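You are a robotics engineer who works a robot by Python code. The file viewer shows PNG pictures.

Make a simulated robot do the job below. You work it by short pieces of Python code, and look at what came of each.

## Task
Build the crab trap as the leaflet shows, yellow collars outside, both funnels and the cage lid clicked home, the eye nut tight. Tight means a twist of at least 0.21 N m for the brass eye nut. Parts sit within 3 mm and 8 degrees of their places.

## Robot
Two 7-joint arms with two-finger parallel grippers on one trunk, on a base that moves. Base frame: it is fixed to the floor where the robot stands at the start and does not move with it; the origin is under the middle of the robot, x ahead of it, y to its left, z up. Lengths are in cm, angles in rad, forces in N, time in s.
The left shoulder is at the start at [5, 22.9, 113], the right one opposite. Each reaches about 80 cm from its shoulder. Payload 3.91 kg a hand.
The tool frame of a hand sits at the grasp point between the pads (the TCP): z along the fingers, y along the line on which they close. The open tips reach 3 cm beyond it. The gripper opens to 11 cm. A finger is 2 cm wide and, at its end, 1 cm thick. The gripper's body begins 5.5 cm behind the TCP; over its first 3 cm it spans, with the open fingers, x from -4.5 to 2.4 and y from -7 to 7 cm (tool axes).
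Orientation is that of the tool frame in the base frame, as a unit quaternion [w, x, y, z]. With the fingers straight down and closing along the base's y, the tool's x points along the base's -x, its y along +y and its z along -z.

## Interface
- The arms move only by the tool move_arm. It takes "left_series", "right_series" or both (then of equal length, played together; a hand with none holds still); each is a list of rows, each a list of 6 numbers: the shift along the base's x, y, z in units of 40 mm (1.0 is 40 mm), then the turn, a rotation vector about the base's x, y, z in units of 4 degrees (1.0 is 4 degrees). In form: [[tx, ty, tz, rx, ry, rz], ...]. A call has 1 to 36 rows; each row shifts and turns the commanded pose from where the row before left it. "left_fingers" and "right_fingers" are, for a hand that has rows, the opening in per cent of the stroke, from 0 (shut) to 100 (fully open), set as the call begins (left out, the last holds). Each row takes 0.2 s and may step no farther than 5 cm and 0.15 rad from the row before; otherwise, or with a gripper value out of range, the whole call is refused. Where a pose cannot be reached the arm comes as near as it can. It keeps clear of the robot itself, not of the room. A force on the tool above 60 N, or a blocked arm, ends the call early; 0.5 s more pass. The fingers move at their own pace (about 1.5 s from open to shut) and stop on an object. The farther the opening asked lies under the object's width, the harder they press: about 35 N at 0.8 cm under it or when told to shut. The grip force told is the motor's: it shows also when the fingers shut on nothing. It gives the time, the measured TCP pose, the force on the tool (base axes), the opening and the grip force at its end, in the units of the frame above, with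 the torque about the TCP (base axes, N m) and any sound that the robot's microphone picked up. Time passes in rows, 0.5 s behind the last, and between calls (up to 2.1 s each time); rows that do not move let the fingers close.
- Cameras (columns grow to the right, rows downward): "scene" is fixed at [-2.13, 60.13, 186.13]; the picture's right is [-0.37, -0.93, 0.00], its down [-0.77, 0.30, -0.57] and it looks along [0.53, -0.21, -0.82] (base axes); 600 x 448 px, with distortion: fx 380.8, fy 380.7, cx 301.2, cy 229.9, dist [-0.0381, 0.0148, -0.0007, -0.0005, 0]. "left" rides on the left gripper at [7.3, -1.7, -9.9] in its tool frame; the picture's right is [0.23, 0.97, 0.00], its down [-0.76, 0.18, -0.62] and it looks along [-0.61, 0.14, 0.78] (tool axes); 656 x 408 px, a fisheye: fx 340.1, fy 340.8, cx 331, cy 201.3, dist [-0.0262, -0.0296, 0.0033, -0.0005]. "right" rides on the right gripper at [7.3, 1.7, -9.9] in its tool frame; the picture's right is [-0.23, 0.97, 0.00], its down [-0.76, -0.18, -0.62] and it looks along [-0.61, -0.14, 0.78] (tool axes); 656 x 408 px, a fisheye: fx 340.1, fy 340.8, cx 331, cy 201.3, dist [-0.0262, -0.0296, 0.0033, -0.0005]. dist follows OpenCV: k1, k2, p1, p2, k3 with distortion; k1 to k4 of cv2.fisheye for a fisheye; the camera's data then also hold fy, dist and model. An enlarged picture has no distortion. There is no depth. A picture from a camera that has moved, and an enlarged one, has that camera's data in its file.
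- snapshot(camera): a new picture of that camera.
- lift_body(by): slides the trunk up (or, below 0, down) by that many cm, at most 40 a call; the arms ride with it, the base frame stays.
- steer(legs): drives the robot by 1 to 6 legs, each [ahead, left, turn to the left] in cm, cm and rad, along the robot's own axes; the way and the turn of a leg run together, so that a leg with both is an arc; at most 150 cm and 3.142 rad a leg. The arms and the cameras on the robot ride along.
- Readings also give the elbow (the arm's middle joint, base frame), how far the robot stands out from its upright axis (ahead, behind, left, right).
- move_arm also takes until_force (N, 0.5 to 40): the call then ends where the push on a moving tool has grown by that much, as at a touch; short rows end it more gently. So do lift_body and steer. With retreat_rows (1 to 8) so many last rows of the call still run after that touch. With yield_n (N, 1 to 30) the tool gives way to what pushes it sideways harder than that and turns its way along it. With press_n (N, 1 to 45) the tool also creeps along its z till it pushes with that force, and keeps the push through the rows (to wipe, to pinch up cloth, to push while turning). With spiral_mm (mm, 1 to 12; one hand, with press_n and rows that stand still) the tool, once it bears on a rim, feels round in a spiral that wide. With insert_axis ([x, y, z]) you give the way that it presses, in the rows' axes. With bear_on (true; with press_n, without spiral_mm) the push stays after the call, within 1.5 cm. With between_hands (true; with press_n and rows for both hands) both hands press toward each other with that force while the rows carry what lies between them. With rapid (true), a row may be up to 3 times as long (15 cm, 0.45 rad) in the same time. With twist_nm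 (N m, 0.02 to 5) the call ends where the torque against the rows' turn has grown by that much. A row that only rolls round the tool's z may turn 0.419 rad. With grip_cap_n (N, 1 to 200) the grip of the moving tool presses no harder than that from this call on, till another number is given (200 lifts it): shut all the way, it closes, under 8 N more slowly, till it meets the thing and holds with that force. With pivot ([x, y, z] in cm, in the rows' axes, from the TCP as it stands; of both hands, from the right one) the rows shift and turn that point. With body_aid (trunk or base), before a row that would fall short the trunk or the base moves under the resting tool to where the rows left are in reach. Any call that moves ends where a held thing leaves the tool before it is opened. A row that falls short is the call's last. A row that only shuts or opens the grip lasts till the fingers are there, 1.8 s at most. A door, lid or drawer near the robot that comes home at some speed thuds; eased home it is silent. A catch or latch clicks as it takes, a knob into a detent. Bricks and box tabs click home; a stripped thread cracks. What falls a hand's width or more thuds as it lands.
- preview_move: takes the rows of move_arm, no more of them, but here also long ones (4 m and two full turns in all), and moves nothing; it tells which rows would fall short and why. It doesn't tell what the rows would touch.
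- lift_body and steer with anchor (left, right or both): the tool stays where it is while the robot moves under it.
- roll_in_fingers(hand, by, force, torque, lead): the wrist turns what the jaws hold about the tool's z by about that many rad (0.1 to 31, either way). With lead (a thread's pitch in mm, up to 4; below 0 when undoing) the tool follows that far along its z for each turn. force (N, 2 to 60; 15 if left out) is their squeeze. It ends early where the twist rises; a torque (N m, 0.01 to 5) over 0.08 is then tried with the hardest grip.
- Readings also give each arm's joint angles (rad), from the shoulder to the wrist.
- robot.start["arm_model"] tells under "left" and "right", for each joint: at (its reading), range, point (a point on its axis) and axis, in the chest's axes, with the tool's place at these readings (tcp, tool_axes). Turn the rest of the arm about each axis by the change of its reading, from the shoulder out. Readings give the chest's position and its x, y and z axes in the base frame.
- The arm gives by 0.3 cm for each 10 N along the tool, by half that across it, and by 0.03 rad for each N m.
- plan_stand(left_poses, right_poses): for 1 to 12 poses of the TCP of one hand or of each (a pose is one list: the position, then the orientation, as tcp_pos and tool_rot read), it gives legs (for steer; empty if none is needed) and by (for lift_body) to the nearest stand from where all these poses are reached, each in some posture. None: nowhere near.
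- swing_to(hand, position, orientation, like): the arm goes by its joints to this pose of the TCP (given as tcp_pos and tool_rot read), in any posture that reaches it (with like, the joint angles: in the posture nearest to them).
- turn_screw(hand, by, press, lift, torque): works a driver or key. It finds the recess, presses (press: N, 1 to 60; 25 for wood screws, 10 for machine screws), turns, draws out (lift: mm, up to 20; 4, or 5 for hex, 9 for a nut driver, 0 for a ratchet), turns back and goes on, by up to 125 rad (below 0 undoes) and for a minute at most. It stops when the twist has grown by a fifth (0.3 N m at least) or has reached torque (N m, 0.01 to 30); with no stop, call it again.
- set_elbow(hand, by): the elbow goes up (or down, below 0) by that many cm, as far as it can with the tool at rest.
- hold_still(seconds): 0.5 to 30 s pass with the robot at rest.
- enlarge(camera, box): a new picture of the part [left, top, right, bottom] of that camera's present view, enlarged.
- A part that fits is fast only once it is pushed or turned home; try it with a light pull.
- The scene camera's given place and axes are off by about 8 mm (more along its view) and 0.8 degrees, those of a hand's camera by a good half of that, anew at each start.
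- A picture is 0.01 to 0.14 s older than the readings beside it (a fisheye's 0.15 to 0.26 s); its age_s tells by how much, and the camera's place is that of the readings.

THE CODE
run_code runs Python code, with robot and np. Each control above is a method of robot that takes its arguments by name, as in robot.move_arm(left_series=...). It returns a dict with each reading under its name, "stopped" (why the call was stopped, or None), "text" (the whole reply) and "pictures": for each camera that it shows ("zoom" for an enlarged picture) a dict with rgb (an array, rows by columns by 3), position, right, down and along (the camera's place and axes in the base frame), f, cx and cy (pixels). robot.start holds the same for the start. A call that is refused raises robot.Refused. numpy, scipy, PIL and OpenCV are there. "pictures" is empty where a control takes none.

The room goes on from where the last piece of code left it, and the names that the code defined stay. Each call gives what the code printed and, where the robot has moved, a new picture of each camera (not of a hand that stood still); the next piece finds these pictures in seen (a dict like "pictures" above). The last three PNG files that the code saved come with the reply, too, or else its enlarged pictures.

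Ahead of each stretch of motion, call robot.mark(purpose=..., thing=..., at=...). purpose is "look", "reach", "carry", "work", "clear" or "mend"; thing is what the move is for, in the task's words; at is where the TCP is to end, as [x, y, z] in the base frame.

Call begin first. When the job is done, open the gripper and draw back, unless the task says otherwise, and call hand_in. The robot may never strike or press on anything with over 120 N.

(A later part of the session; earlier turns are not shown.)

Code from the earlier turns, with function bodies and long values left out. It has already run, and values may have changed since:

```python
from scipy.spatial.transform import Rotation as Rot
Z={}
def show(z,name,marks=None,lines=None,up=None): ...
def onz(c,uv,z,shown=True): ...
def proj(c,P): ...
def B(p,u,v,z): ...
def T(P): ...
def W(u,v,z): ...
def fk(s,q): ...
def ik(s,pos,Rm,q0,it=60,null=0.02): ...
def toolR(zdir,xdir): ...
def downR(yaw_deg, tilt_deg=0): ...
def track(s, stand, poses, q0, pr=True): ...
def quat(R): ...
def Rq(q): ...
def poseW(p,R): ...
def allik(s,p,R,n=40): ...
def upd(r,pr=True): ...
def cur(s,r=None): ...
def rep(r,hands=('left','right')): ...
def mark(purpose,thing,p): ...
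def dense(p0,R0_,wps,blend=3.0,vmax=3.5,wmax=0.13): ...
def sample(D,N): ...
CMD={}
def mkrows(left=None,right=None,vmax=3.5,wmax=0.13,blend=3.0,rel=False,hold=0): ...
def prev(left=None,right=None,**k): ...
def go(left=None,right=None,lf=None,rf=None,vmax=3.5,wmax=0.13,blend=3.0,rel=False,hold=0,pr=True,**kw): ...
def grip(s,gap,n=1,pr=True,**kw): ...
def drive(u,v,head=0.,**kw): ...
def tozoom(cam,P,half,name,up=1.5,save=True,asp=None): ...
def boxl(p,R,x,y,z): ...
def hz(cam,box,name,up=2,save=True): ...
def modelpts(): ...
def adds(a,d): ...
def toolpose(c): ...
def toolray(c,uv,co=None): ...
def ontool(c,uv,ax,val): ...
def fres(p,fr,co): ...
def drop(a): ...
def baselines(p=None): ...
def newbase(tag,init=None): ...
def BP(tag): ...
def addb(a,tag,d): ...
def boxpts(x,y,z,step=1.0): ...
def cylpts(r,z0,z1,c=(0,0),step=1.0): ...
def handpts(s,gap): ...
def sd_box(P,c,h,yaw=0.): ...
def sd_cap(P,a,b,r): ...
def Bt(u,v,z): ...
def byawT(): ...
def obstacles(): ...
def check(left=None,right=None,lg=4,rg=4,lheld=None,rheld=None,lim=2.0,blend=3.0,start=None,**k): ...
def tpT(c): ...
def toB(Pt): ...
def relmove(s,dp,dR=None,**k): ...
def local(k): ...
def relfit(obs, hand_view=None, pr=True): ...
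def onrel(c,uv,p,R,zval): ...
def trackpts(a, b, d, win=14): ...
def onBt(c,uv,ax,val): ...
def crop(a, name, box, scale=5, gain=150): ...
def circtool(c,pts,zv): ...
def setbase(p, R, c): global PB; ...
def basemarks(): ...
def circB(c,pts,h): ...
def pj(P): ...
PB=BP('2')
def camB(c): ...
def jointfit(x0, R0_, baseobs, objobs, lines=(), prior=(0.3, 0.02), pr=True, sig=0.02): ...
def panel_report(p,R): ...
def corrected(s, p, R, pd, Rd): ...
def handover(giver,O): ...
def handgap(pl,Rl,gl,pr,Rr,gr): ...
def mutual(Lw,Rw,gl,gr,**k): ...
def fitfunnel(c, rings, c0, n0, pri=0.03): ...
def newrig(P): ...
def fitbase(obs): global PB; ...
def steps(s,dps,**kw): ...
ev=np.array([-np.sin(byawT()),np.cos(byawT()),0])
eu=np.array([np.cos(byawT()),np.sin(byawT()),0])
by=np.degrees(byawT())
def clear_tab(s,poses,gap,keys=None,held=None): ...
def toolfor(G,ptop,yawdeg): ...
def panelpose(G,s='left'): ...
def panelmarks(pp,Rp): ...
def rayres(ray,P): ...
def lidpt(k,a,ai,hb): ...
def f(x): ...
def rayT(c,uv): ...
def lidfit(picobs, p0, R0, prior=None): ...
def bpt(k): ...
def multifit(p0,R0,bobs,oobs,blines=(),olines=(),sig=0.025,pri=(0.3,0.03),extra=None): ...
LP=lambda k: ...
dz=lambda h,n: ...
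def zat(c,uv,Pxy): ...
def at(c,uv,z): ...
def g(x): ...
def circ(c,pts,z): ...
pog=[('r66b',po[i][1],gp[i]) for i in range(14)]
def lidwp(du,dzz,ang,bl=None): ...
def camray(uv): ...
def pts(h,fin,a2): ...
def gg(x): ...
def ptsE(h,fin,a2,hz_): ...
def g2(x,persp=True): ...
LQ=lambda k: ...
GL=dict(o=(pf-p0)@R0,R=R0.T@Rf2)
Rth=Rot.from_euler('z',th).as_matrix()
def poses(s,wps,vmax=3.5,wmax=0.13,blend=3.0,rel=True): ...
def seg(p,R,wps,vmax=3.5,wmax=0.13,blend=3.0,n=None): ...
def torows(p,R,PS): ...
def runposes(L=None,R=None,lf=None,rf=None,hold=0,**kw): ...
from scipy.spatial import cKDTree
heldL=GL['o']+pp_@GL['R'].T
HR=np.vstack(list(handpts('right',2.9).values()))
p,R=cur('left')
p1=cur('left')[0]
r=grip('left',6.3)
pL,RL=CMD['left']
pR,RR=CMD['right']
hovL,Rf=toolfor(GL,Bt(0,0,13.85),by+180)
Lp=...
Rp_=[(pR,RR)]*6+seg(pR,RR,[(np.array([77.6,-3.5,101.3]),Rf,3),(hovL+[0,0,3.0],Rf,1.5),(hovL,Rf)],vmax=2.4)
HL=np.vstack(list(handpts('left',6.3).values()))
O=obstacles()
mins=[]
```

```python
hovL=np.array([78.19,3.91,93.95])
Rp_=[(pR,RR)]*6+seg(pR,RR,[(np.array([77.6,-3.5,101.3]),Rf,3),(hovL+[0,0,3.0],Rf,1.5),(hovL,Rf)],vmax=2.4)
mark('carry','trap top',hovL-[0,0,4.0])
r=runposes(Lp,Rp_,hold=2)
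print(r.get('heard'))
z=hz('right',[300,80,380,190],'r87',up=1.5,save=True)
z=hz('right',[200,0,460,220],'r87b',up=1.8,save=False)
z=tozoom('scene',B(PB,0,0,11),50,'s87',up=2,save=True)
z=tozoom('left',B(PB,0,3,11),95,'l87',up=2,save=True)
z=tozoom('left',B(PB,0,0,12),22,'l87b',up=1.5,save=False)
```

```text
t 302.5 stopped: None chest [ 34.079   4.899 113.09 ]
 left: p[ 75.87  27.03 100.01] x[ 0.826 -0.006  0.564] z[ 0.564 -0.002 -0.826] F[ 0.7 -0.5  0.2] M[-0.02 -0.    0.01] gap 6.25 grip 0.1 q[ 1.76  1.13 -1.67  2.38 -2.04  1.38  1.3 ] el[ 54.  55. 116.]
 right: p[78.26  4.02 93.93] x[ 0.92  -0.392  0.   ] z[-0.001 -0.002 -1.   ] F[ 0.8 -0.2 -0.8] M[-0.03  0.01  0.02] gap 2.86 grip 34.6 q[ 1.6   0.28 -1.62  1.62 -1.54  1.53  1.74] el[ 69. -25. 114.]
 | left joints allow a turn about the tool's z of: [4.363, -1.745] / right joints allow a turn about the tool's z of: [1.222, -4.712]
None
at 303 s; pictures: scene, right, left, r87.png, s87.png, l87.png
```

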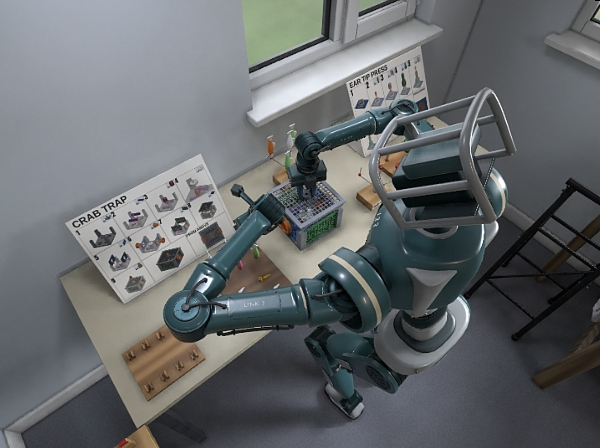

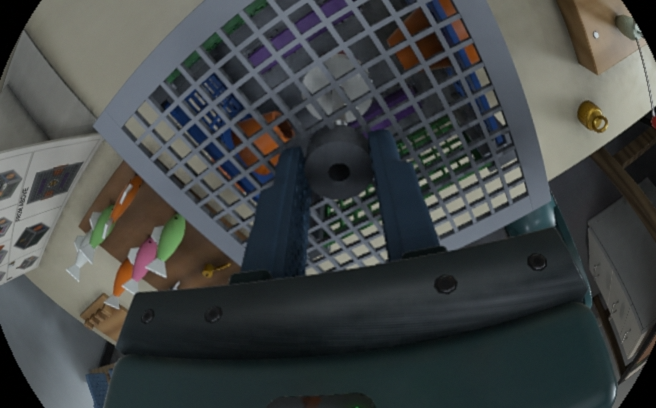

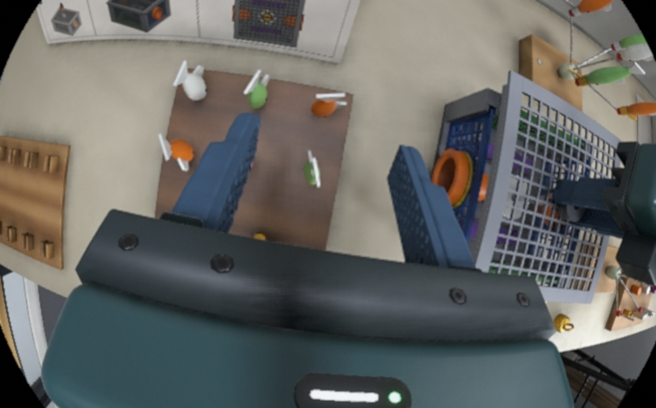

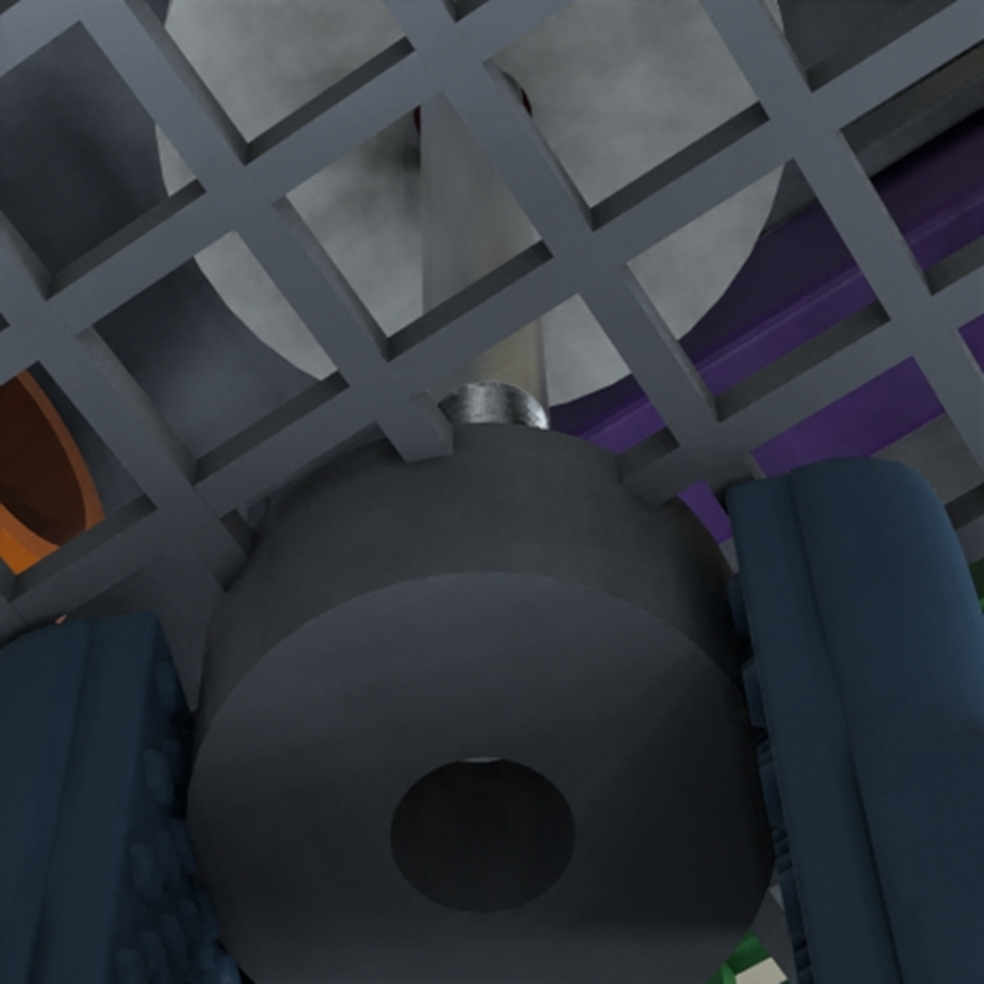

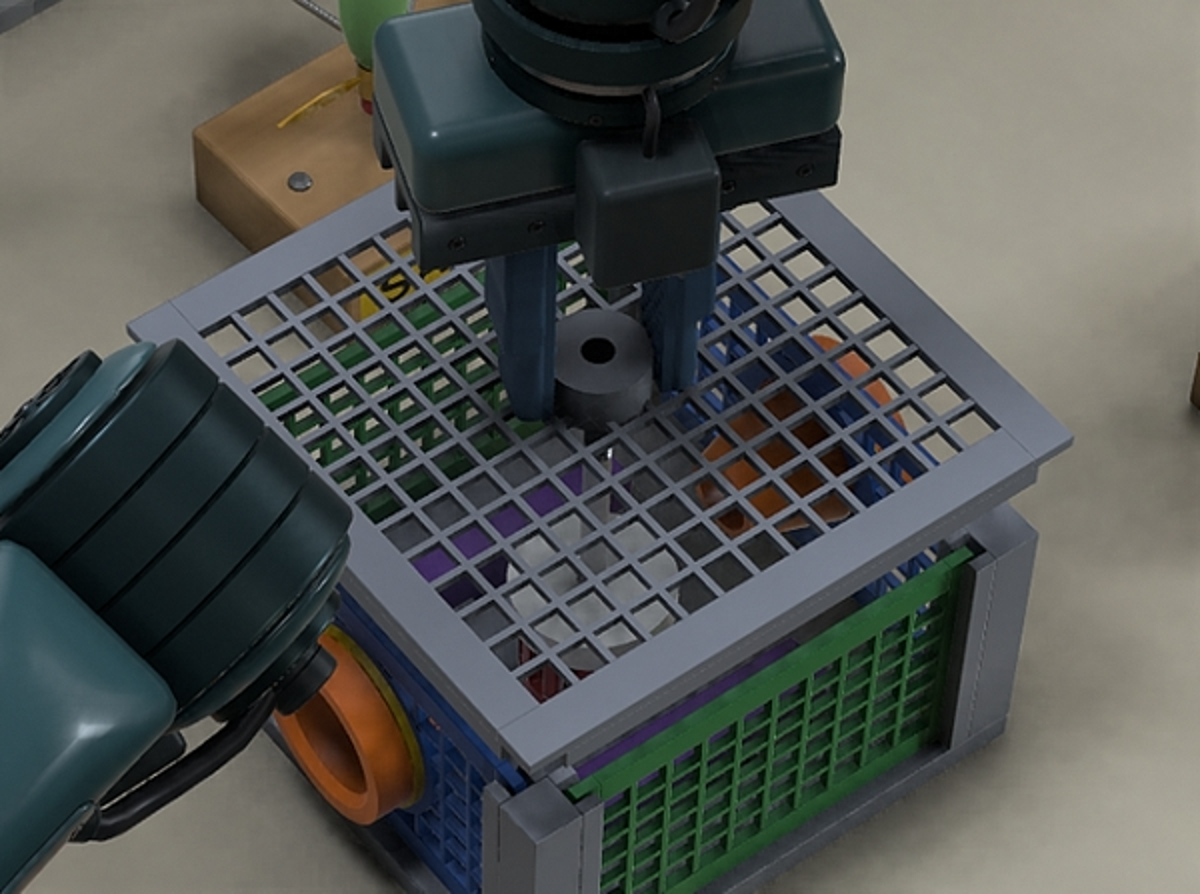

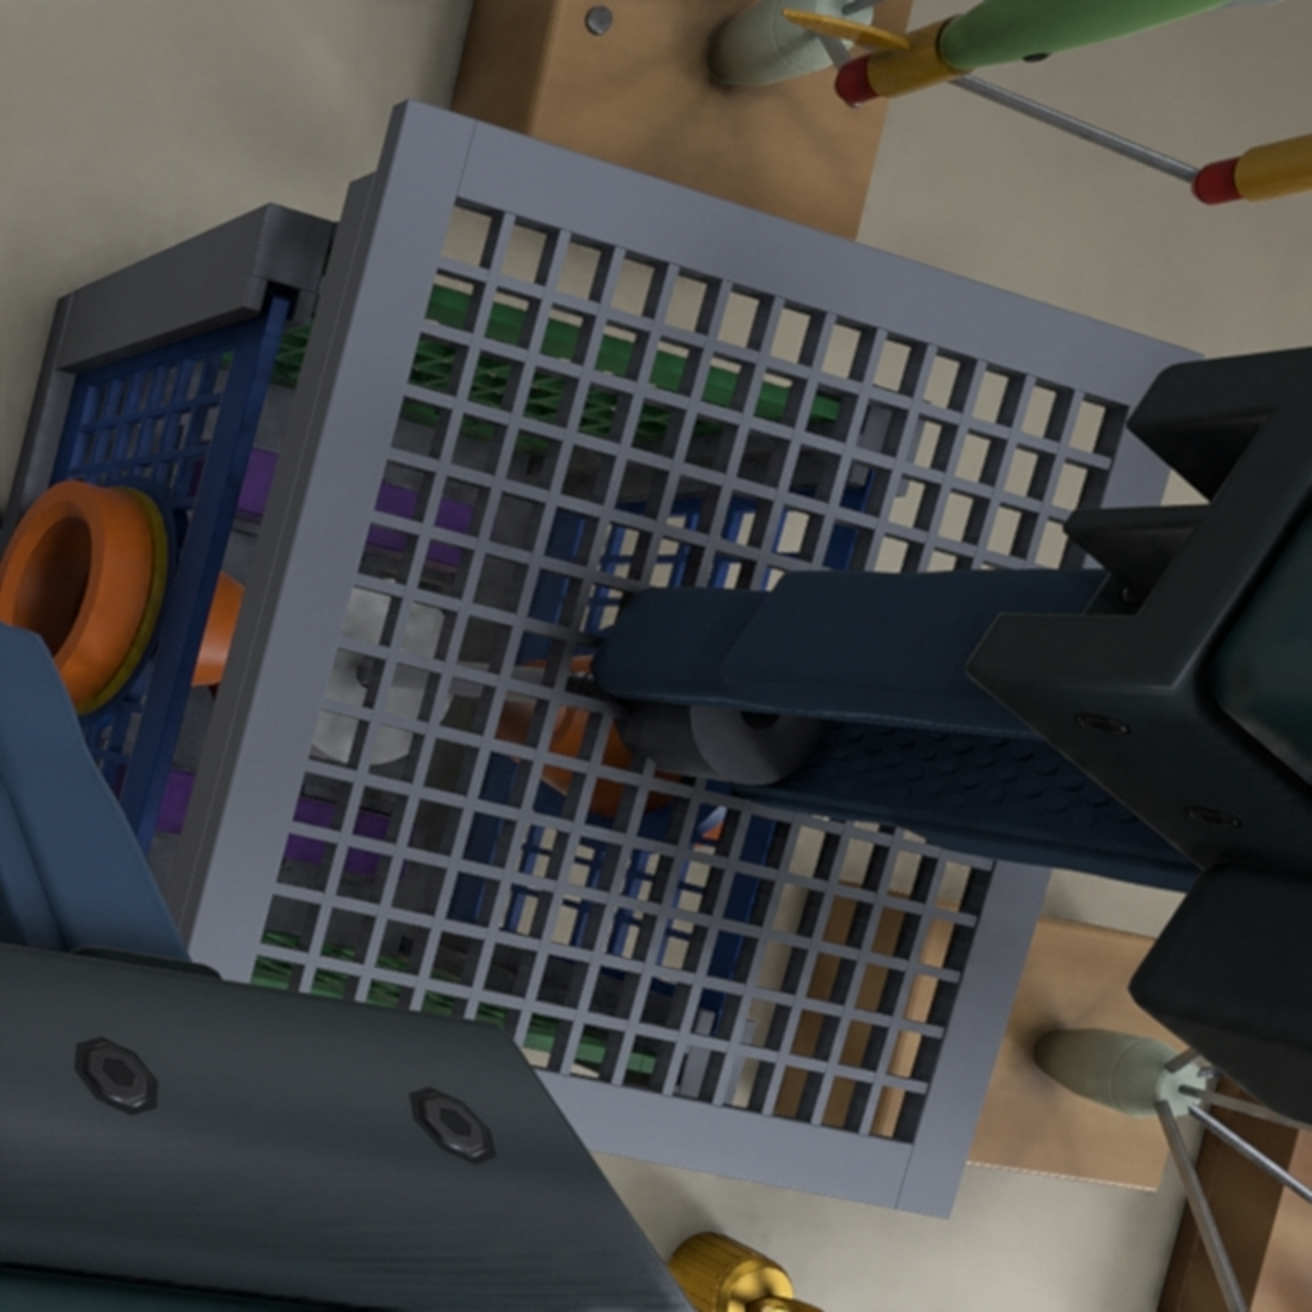

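```python
pp,Rp=panelpose(GL,'right'); print('kin',toB(pp))
pog2=[('r87b',P,uv) for c,P,uv in pog]
bobs=[('s56','rod',(606,296)),('s56','post_nr',(1064,425)),('s56','post_nl',(540,748)),('s56','post_fr',(660,30)),('s87','post_nr',(1040,535)),('s87','post_nl',(535,846)),
 ('l87','post_fl',(270,202)),('l87','postv_fl',(333,222)),('l87','postu_fl',(252,276)),('l87','base0_fl',(56,299))]
oobs=[('s87',LQ(k),uv) for k,uv in [('o_fl',(126,326)),('o_nl',(529,765)),('o_nr',(1074,437)),('i_fl',(198,333)),('i_nl',(538,703)),('i_nr',(1002,428)),('h',(598,350))]]
oobs+=[('l87',LQ(k),uv) for k,uv in [('o_fl',(408,99)),('o_fr',(1203,354)),('o_nr',(949,1219)),('i_fl',(456,197)),('i_nr',(914,1144))]]
oobs+=pog2+[('r87',LP('h'),(483,835))]
blines=[('r87',(477,210)),('r87',(483,315))]
pf,Rf2=multifit(pp,Rp,bobs,oobs,blines)
print('fit',toB(pf),Rot.from_matrix(Rf2).as_euler('XYZ',degrees=True),by+180,'hole bottom',toB(pf+Rf2@[0,0,-0.39]))
```

```text
kin [-0.06   0.203 13.905]
res [[0.0, 0.03], [-0.02, -0.02], [-0.03, -0.03], [0.01, 0.02], [-0.01, 0.01], [0.04, -0.02], [0.04, 0.03], [0.02, 0.02], [-0.02, 0.01], [-0.01, -0.06], [0.03, -0.03], [0.0, 0.01], [-0.01, -0.01], [-0.0, 0.01], [0.05, 0.01], [-0.04, -0.0], [-0.0, 0.03], [-0.0, -0.02], [0.0, 0.02], [-0.01, -0.01], [-0.02, -0.01], [0.01, -0.0], [0.04, -0.06], [0.0, 0.02], [-0.01, -0.04], [-0.02, -0.03], [-0.01, -0.03], [-0.01, -0.01], [-0.0, -0.02], [0.03, -0.04], [-0.02, 0.04], [-0.01, 0.0], [0.02, 0.03], [0.04, 0.04], [-0.02, 0.02], [-0.03, 0.01], [0.02, -0.01]] [-0.  0.]
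sd [0.039 0.037 0.064 0.003 0.003 0.002] cams ['l', 'r', 's'] [-0.122 -0.075  0.024 -0.001  0.004 -0.003 -0.115 -0.002 -0.093 -0.002  0.001 -0.006  0.001 -0.006 -0.038  0.     0.001  0.001]
fit [ 0.058  0.141 13.913] [  0.1     0.311 177.413] 177.53883251824902 hole bottom [ 0.056  0.141 13.523]
at 303 s; pictures: none, as the robot has not moved
```

```python
p0,R0=cur('right'); GL=dict(o=(pf-p0)@R0,R=R0.T@Rf2)
pc,Rc=CMD['right']; cen=pc+Rc@GL['o']
Rn=Rot.from_rotvec(np.radians([-0.08,-0.2,0.1])).as_matrix()@Rc
pa=cen-0.055*eu-0.135*ev-Rn@GL['o']
mark('carry','trap top',p0-[0,0,4.1])
r=go(right=[(pa-[0,0,0.35],Rn,0),(pa-[0,0,4.3],Rn)],vmax=0.4,rel=True,until_force=6,hold=2)
print(r.get('heard'),r.get('right_mean force'),CMD['right'][0],cur('right')[0])
z=hz('right',[310,140,370,200],'r88',up=1.4,save=True)
z=hz('right',[560,90,656,190],'r88n',up=1.6,save=True)
z=hz('left',[540,300,590,350],'l88n',up=1.6,save=True)
```

```text
Traceback (most recent call last):
  File "code206", line 6, in <module>
    r=go(right=[(pa-[0,0,0.35],Rn,0),(pa-[0,0,4.3],Rn)],vmax=0.4,rel=True,until_force=6,hold=2)
  File "code18", line 63, in go
    rows,PS=mkrows(left,right,vmax,wmax,blend,rel,hold); n=len(list(rows.values())[0])
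            ~~~~~~^^^^^^^^^^^^^^^^^^^^^^^^^^^^^^^^^^^^^
  File "code18", line 56, in mkrows
    return {s+'_series':torows(ps)+[[0.]*6]*hold for s,ps in PS.items()},PS
                        ~~~~~~^^^^
TypeError: torows() missing 2 required positional arguments: 'R' and 'PS'
at 303 s; pictures: none, as the robot has not moved
```

```python
_torows3=torows
def torows(*a):
    if len(a)==1:
        ps=a[0]; return _torows3(ps[0][0],ps[0][1],ps[1:])
    return _torows3(*a)
rows,PS=mkrows(None,[(pa-[0,0,0.35],Rn,0),(pa-[0,0,4.3],Rn)],0.4,0.13,3.0,True,2)
A=np.array(rows['right_series']); print(A.shape,Rth.T@A[:,:3].sum(0)*4,pa-[0,0,4.3]-pc,Rth.T@A[:,3:].sum(0)*4)
r=go(right=[(pa-[0,0,0.35],Rn,0),(pa-[0,0,4.3],Rn)],vmax=0.4,rel=True,until_force=6,hold=2)
print(r.get('heard'),r.get('right_mean force'),CMD['right'][0],cur('right')[0])
z=hz('right',[310,140,370,200],'r88',up=1.4,save=True)
z=hz('right',[570,95,650,175],'r88n',up=1.6,save=True)
z=hz('left',[540,300,590,350],'l88n',up=1.6,save=True)
```

```text
(15, 6) [-0.072 -0.128 -4.3  ] [-0.072 -0.128 -4.3  ] [-0.08 -0.2   0.1 ]
t 305.7 stopped: None chest [ 34.063   4.915 113.09 ]
 right: p[78.25  3.83 89.85] x[ 0.92  -0.392  0.   ] z[ 0.  0. -1.] F[1.5 0.7 4.4] M[-0.01  0.08  0.03] gap 2.86 grip 35.1 q[ 1.54  0.28 -1.66  1.62 -1.61  1.47  1.74] el[ 69. -25. 112.]
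 | right joints allow a turn about the tool's z of: [1.222, -4.712]
None [0.84, 1.32, 4.42] [78.118  3.782 89.65 ] [78.253  3.834 89.85 ]
at 306 s; pictures: scene, right, r88.png, r88n.png, l88n.png
```

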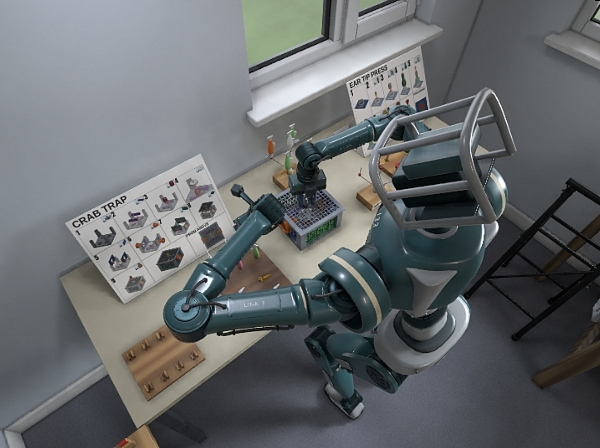

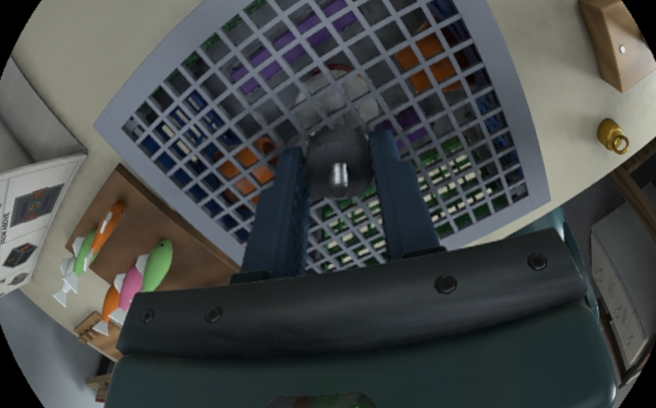

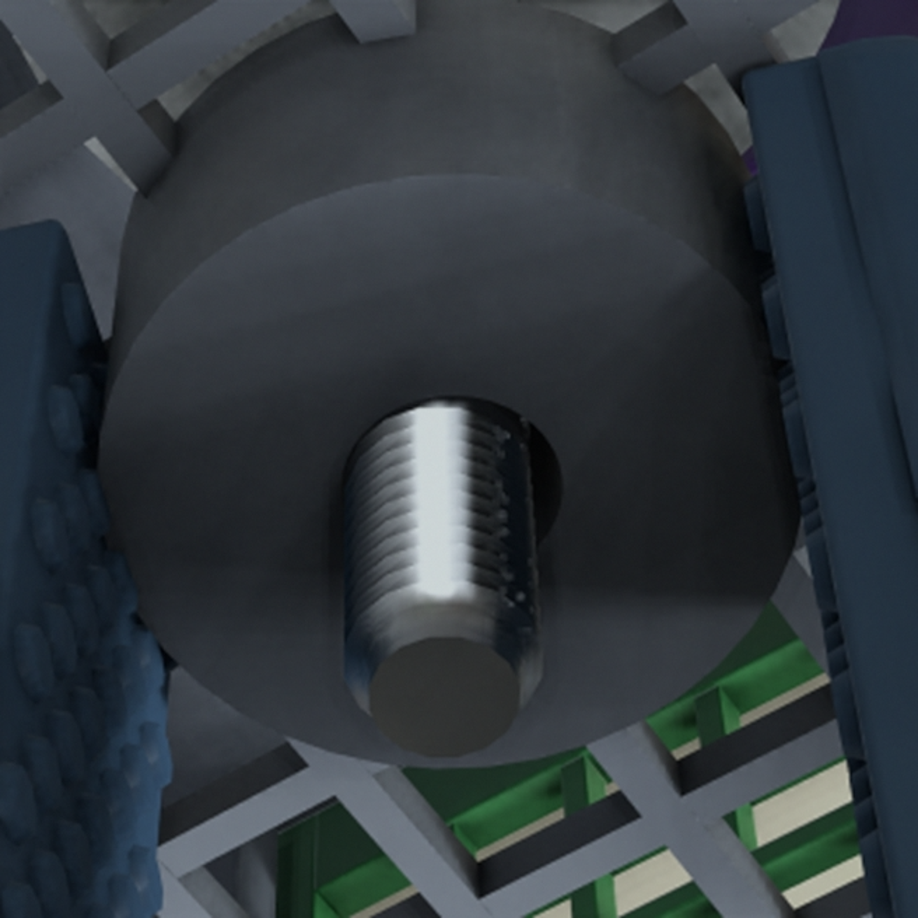

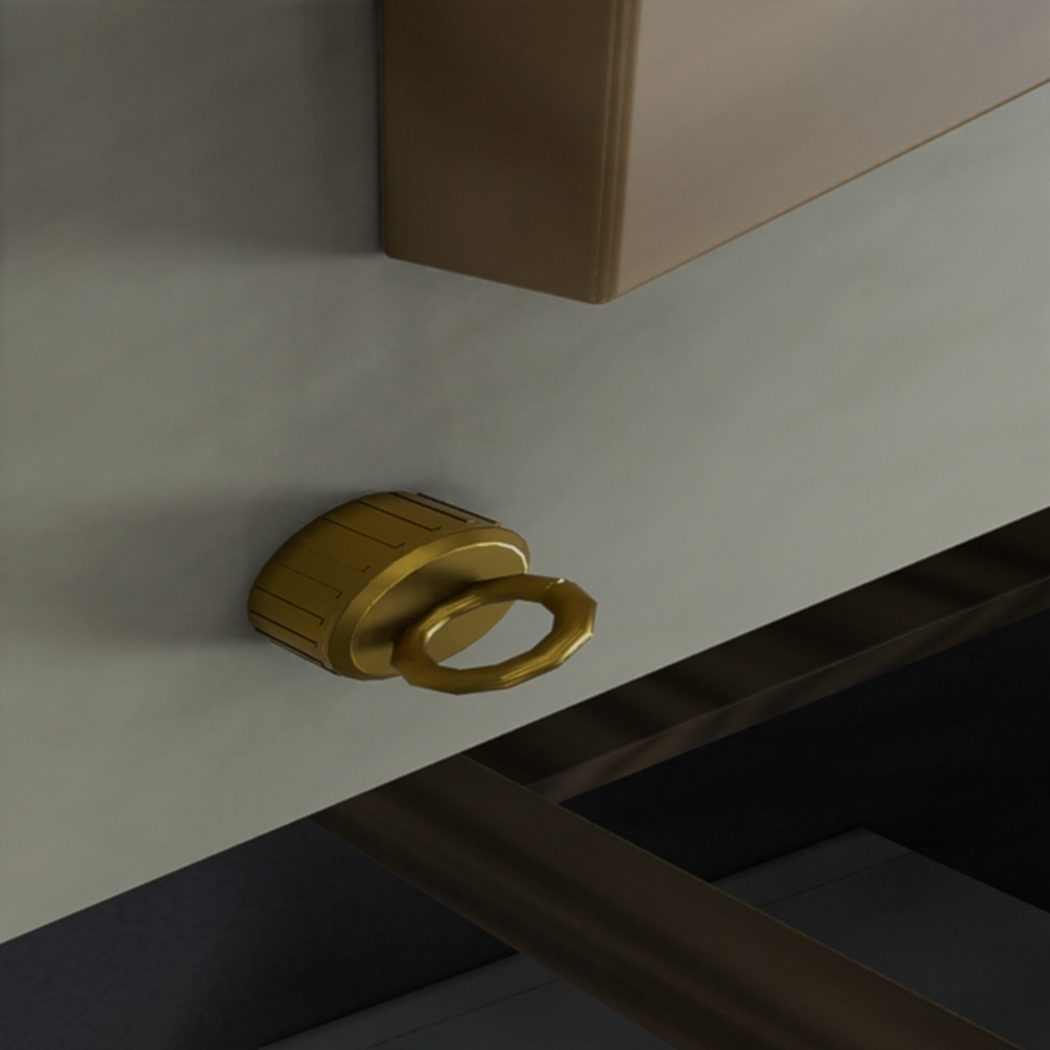

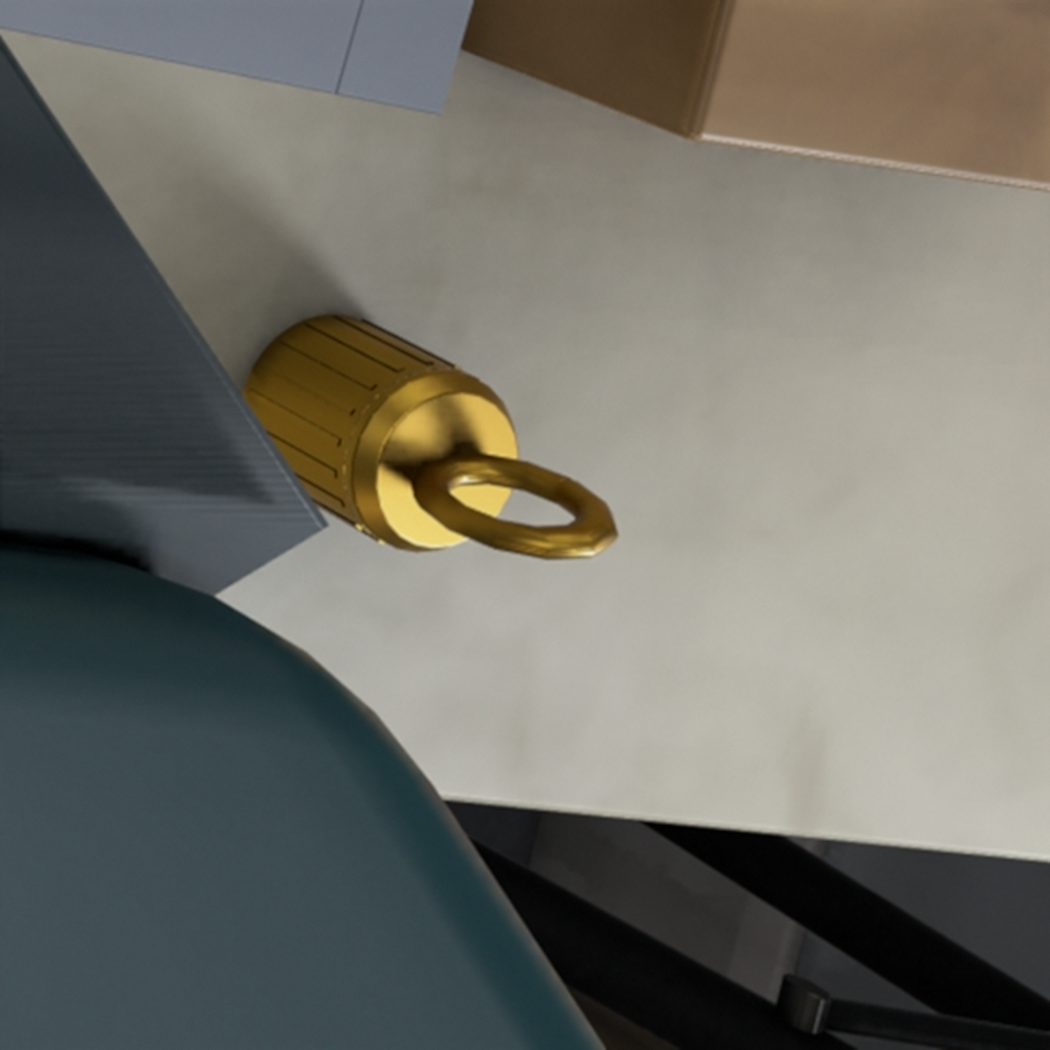

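```python
def tri(obs):
    A=np.zeros((3,3)); b=np.zeros(3)
    for c,uv in obs:
        o,d=rayT(c,uv); M=np.eye(3)-np.outer(d,d); A+=M; b+=M@o
    P=np.linalg.solve(A,b); return P,[round(float(np.linalg.norm(rayres(rayT(c,uv),P))),2) for c,uv in obs]
print(tri([('l88n',(448,469)),('r88n',(438,610))]))
for zz in (78.9,79.1,79.3):
    print(zz,circ('l88n',[(378,490),(462,391),(518,445),(432,548),(405,421),(497,404),(392,533)],zz),circ('r88n',[(350,650),(527,560),(490,542),(385,679),(385,590),(435,557)],zz))
print('foot',circ('r88n',[(247,610),(390,491),(280,548),(330,510),(255,630)],76.86),circ('l88n',[(245,388),(275,343),(330,315),(355,318),(300,326)],76.86))
show(Z['s_nut'],'s_nut')
```

```text
(array([ 61.073, -17.006,  78.6  ]), [0.09, 0.09])
78.9 (array([ 61.238, -16.491]), np.float64(2.388113122905211)) (array([ 61.245, -16.863]), np.float64(2.4452800389724834))
79.1 (array([ 61.326, -16.224]), np.float64(2.3739645980685844)) (array([ 61.468, -16.71 ]), np.float64(2.422217294607406))
79.3 (array([ 61.414, -15.956]), np.float64(2.3598160732327913)) (array([ 61.691, -16.558]), np.float64(2.3991545502411813))
foot (array([ 61.067, -16.998]), np.float64(2.8298198785495012)) (array([ 61.055, -16.791]), np.float64(3.0321305372153207))
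at 306 s; pictures: s_nut.png
```

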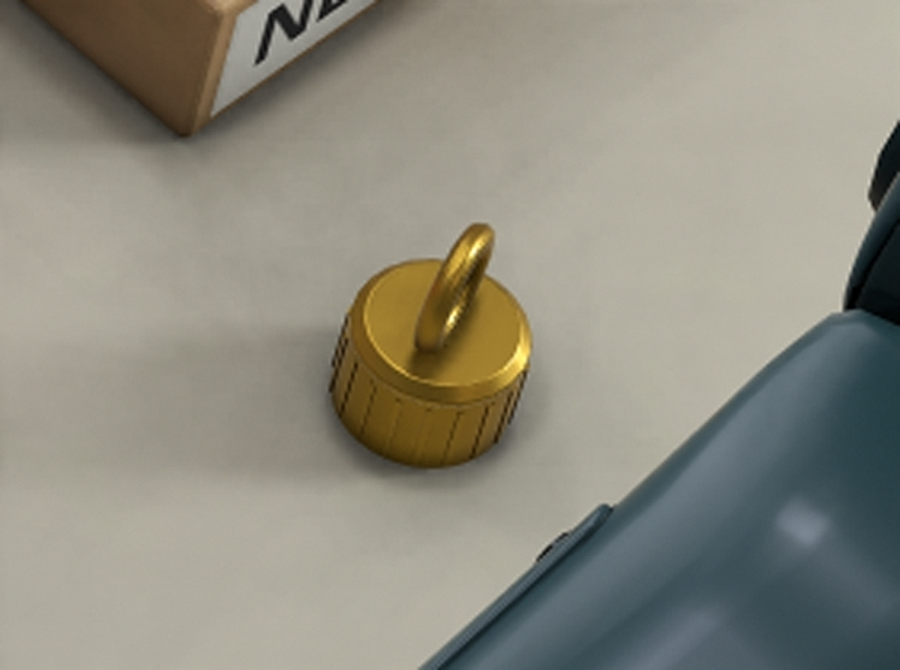

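```python
z=tozoom('right',W(66.3,-18.8,88),40,'r89p',up=1.4,save=True)
z=tozoom('left',W(66.3,-18.8,87),36,'l89p',up=1.4,save=True)
show(Z['s78'],'s78x') if False else None
print(T(onz(Z['r88n'],(385,253),76.86)))
```

```text
[ 66.955 -17.693  76.86 ]
at 306 s; pictures: r89p.png, l89p.png
```

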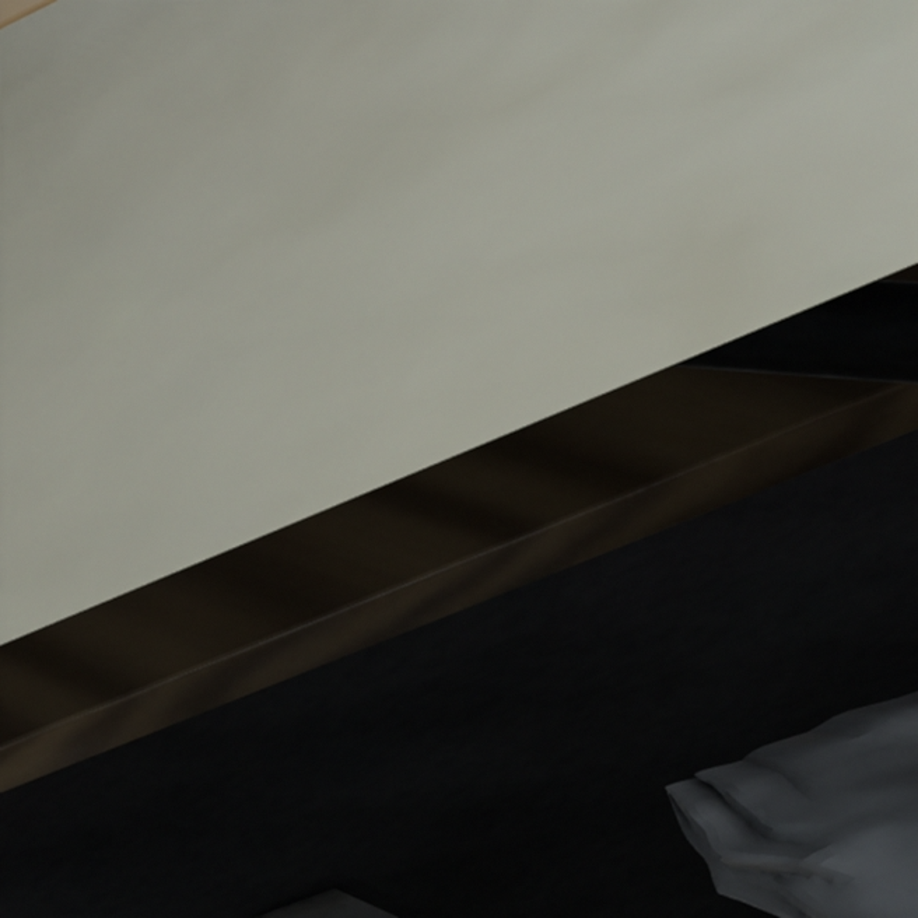

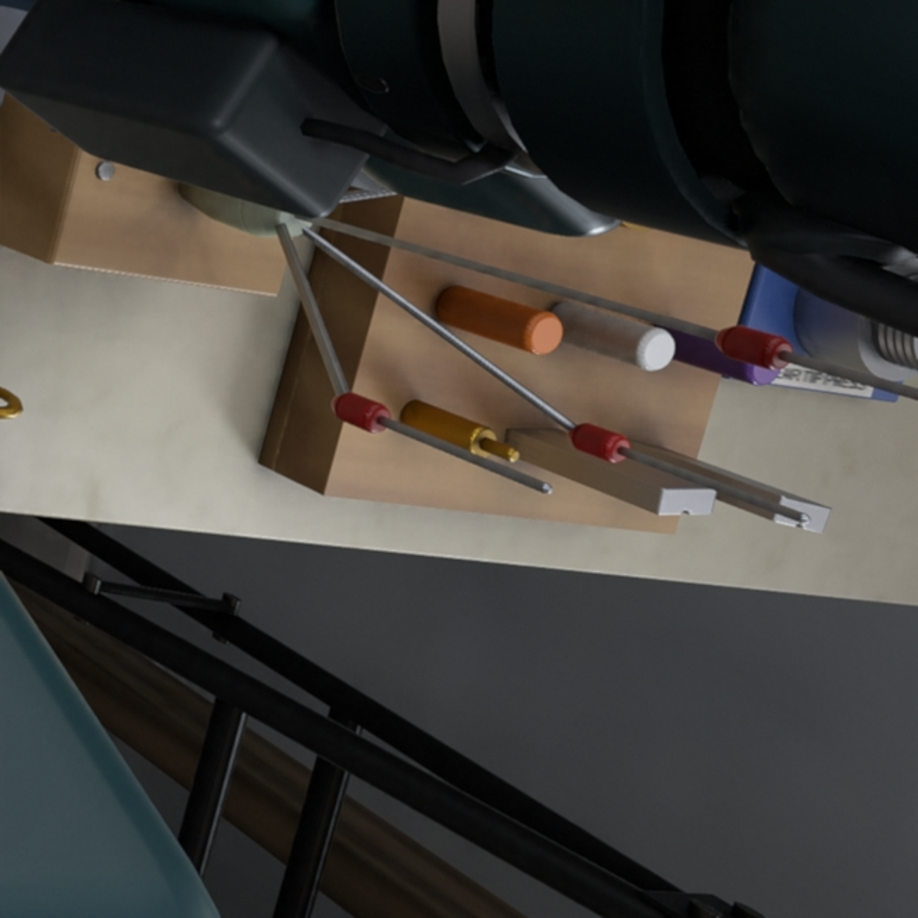

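```python
print(cur('right'),cur('left'))
print(CMD)
```

```text
(array([78.253,  3.834, 89.85 ]), array([[ 0.92 , -0.392,  0.   ],
       [-0.392, -0.92 ,  0.   ],
       [ 0.   ,  0.   , -1.   ]])) (array([ 75.847,  27.032, 100.   ]), array([[ 0.826, -0.006,  0.564],
       [-0.006, -1.   , -0.002],
       [ 0.564, -0.002, -0.826]]))
{'left': (array([ 76.,  27., 100.]), array([[ 0.819, -0.   ,  0.574],
       [-0.   , -1.   , -0.   ],
       [ 0.574, -0.   , -0.819]])), 'right': (array([78.118,  3.782, 89.65 ]), array([[ 0.919, -0.393,  0.001],
       [-0.393, -0.919, -0.004],
       [ 0.003,  0.003, -1.   ]]))}
at 306 s; pictures: none, as the robot has not moved
```

```python
Z['n_s']=tozoom('scene',W(61.07,-16.98,78.5),18,'n_s',up=1.5)
Z['o_s']=hz('scene',[120,40,520,340],'o_s',up=1.5)
```

```text
at 306 s; pictures: n_s.png, o_s.png
```

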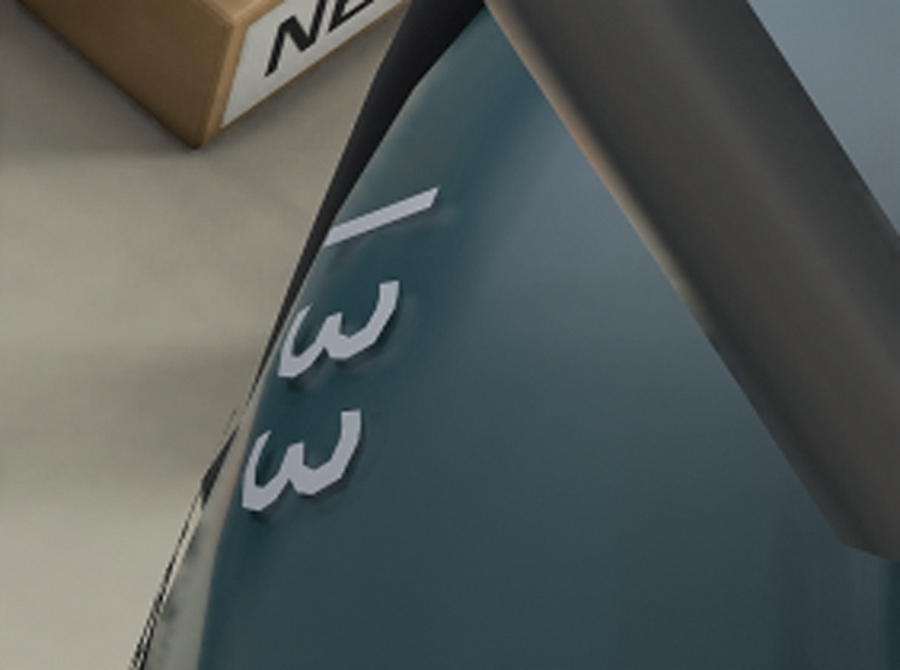

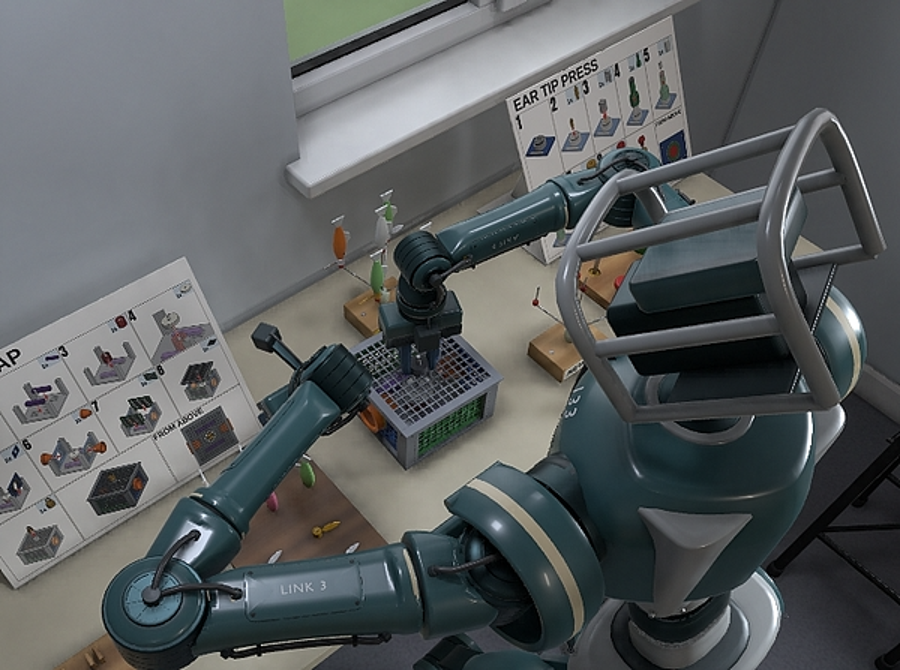

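```python
import os,glob
Pn=W(61.07,-16.98,78.5)
c=[]
for k,z in Z.items():
    try:
        u=proj(z,Pn); H_,W_=np.asarray(z['rgb']).shape[:2]
        d=np.linalg.norm(Pn-np.array(z['position']))
        if 0<u[0]<W_ and 0<u[1]<H_ and (Pn-np.array(z['position']))@np.array(z['along'])>0: c.append((k,z.get('cam'),z.get('view'),round(z['f']/d,1),np.round(u)))
    except Exception as e: pass
for x in sorted(c,key=lambda x:-x[3])[:14]: print(x)
Z['lf9']=hz('scene',[120,340-95,120+110,340-95+82],'lf9',up=1.5)
print(list(Z.keys())[-30:])
```

```text
('s_nut', 'scene', None, np.float64(42.0), array([292., 216.]))
('n_s', 'scene', None, np.float64(42.0), array([299., 223.]))
('l88n', 'left', 'left305.7', np.float64(29.5), array([279., 294.]))
('r0b', 'right', 'right0', np.float64(23.6), array([260., 246.]))
('r88n', 'right', 'right305.7', np.float64(23.4), array([264., 379.]))
('l28', 'left', 'left128.6', np.float64(23.3), array([509.,  96.]))
('l27', 'left', 'left126.4', np.float64(19.0), array([475., 139.]))
('s_fun', 'scene', None, np.float64(13.7), array([508., 120.]))
('r41', 'right', 'right171.7', np.float64(13.3), array([140., 547.]))
('l58', 'left', 'left229.8', np.float64(12.1), array([280., 653.]))
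('l87', 'left', 'left302.5', np.float64(10.9), array([380., 651.]))
('l66', 'left', 'left244.8', np.float64(10.4), array([365., 631.]))
('l72', 'left', 'left262.3', np.float64(10.4), array([366., 633.]))
('l78', 'left', 'left276.0', np.float64(10.4), array([365., 633.]))
['leafF', 'r77', 'r78', 'r78b', 's78', 'l78', 'l78b', 'r79', 'r80', 's81', 'l82', 's82', 'l83', 'l84', 's84', 's85', 's86', 'r87', 'r87b', 's87', 'l87', 'l87b', 'r88', 'r88n', 'l88n', 'r89p', 'l89p', 'n_s', 'o_s', 'lf9']
at 306 s; pictures: lf9.png
```

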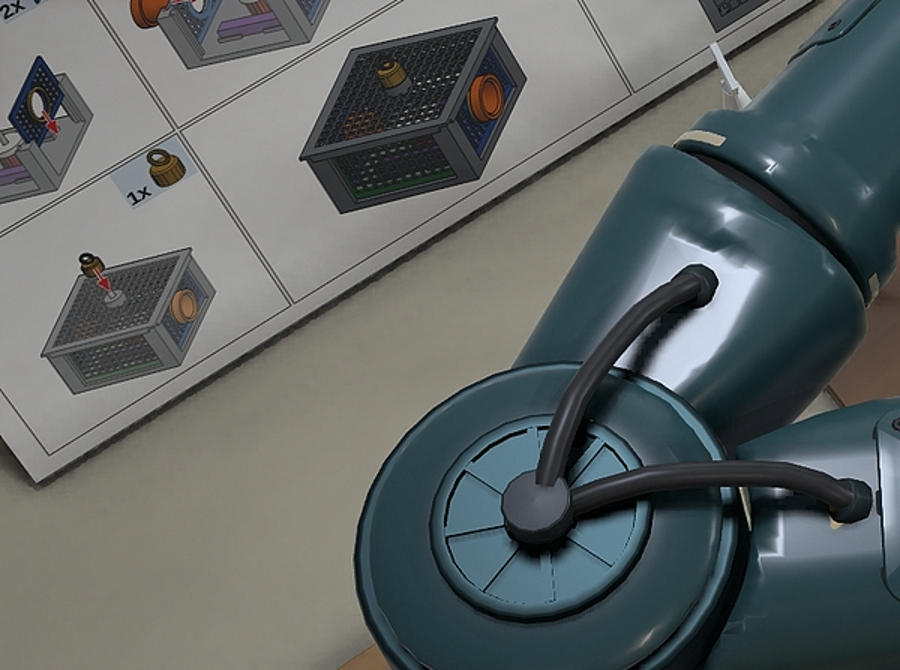

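```python
for k in ['s_nut','l88n','r88n']:
    show(Z[k],'v_'+k,marks=[W(61.07,-16.98,76.86),W(61.07,-16.98,78.7)],up=Z[k].get('up',1.5))
```

```text
at 306 s; pictures: v_s_nut.png, v_l88n.png, v_r88n.png
```

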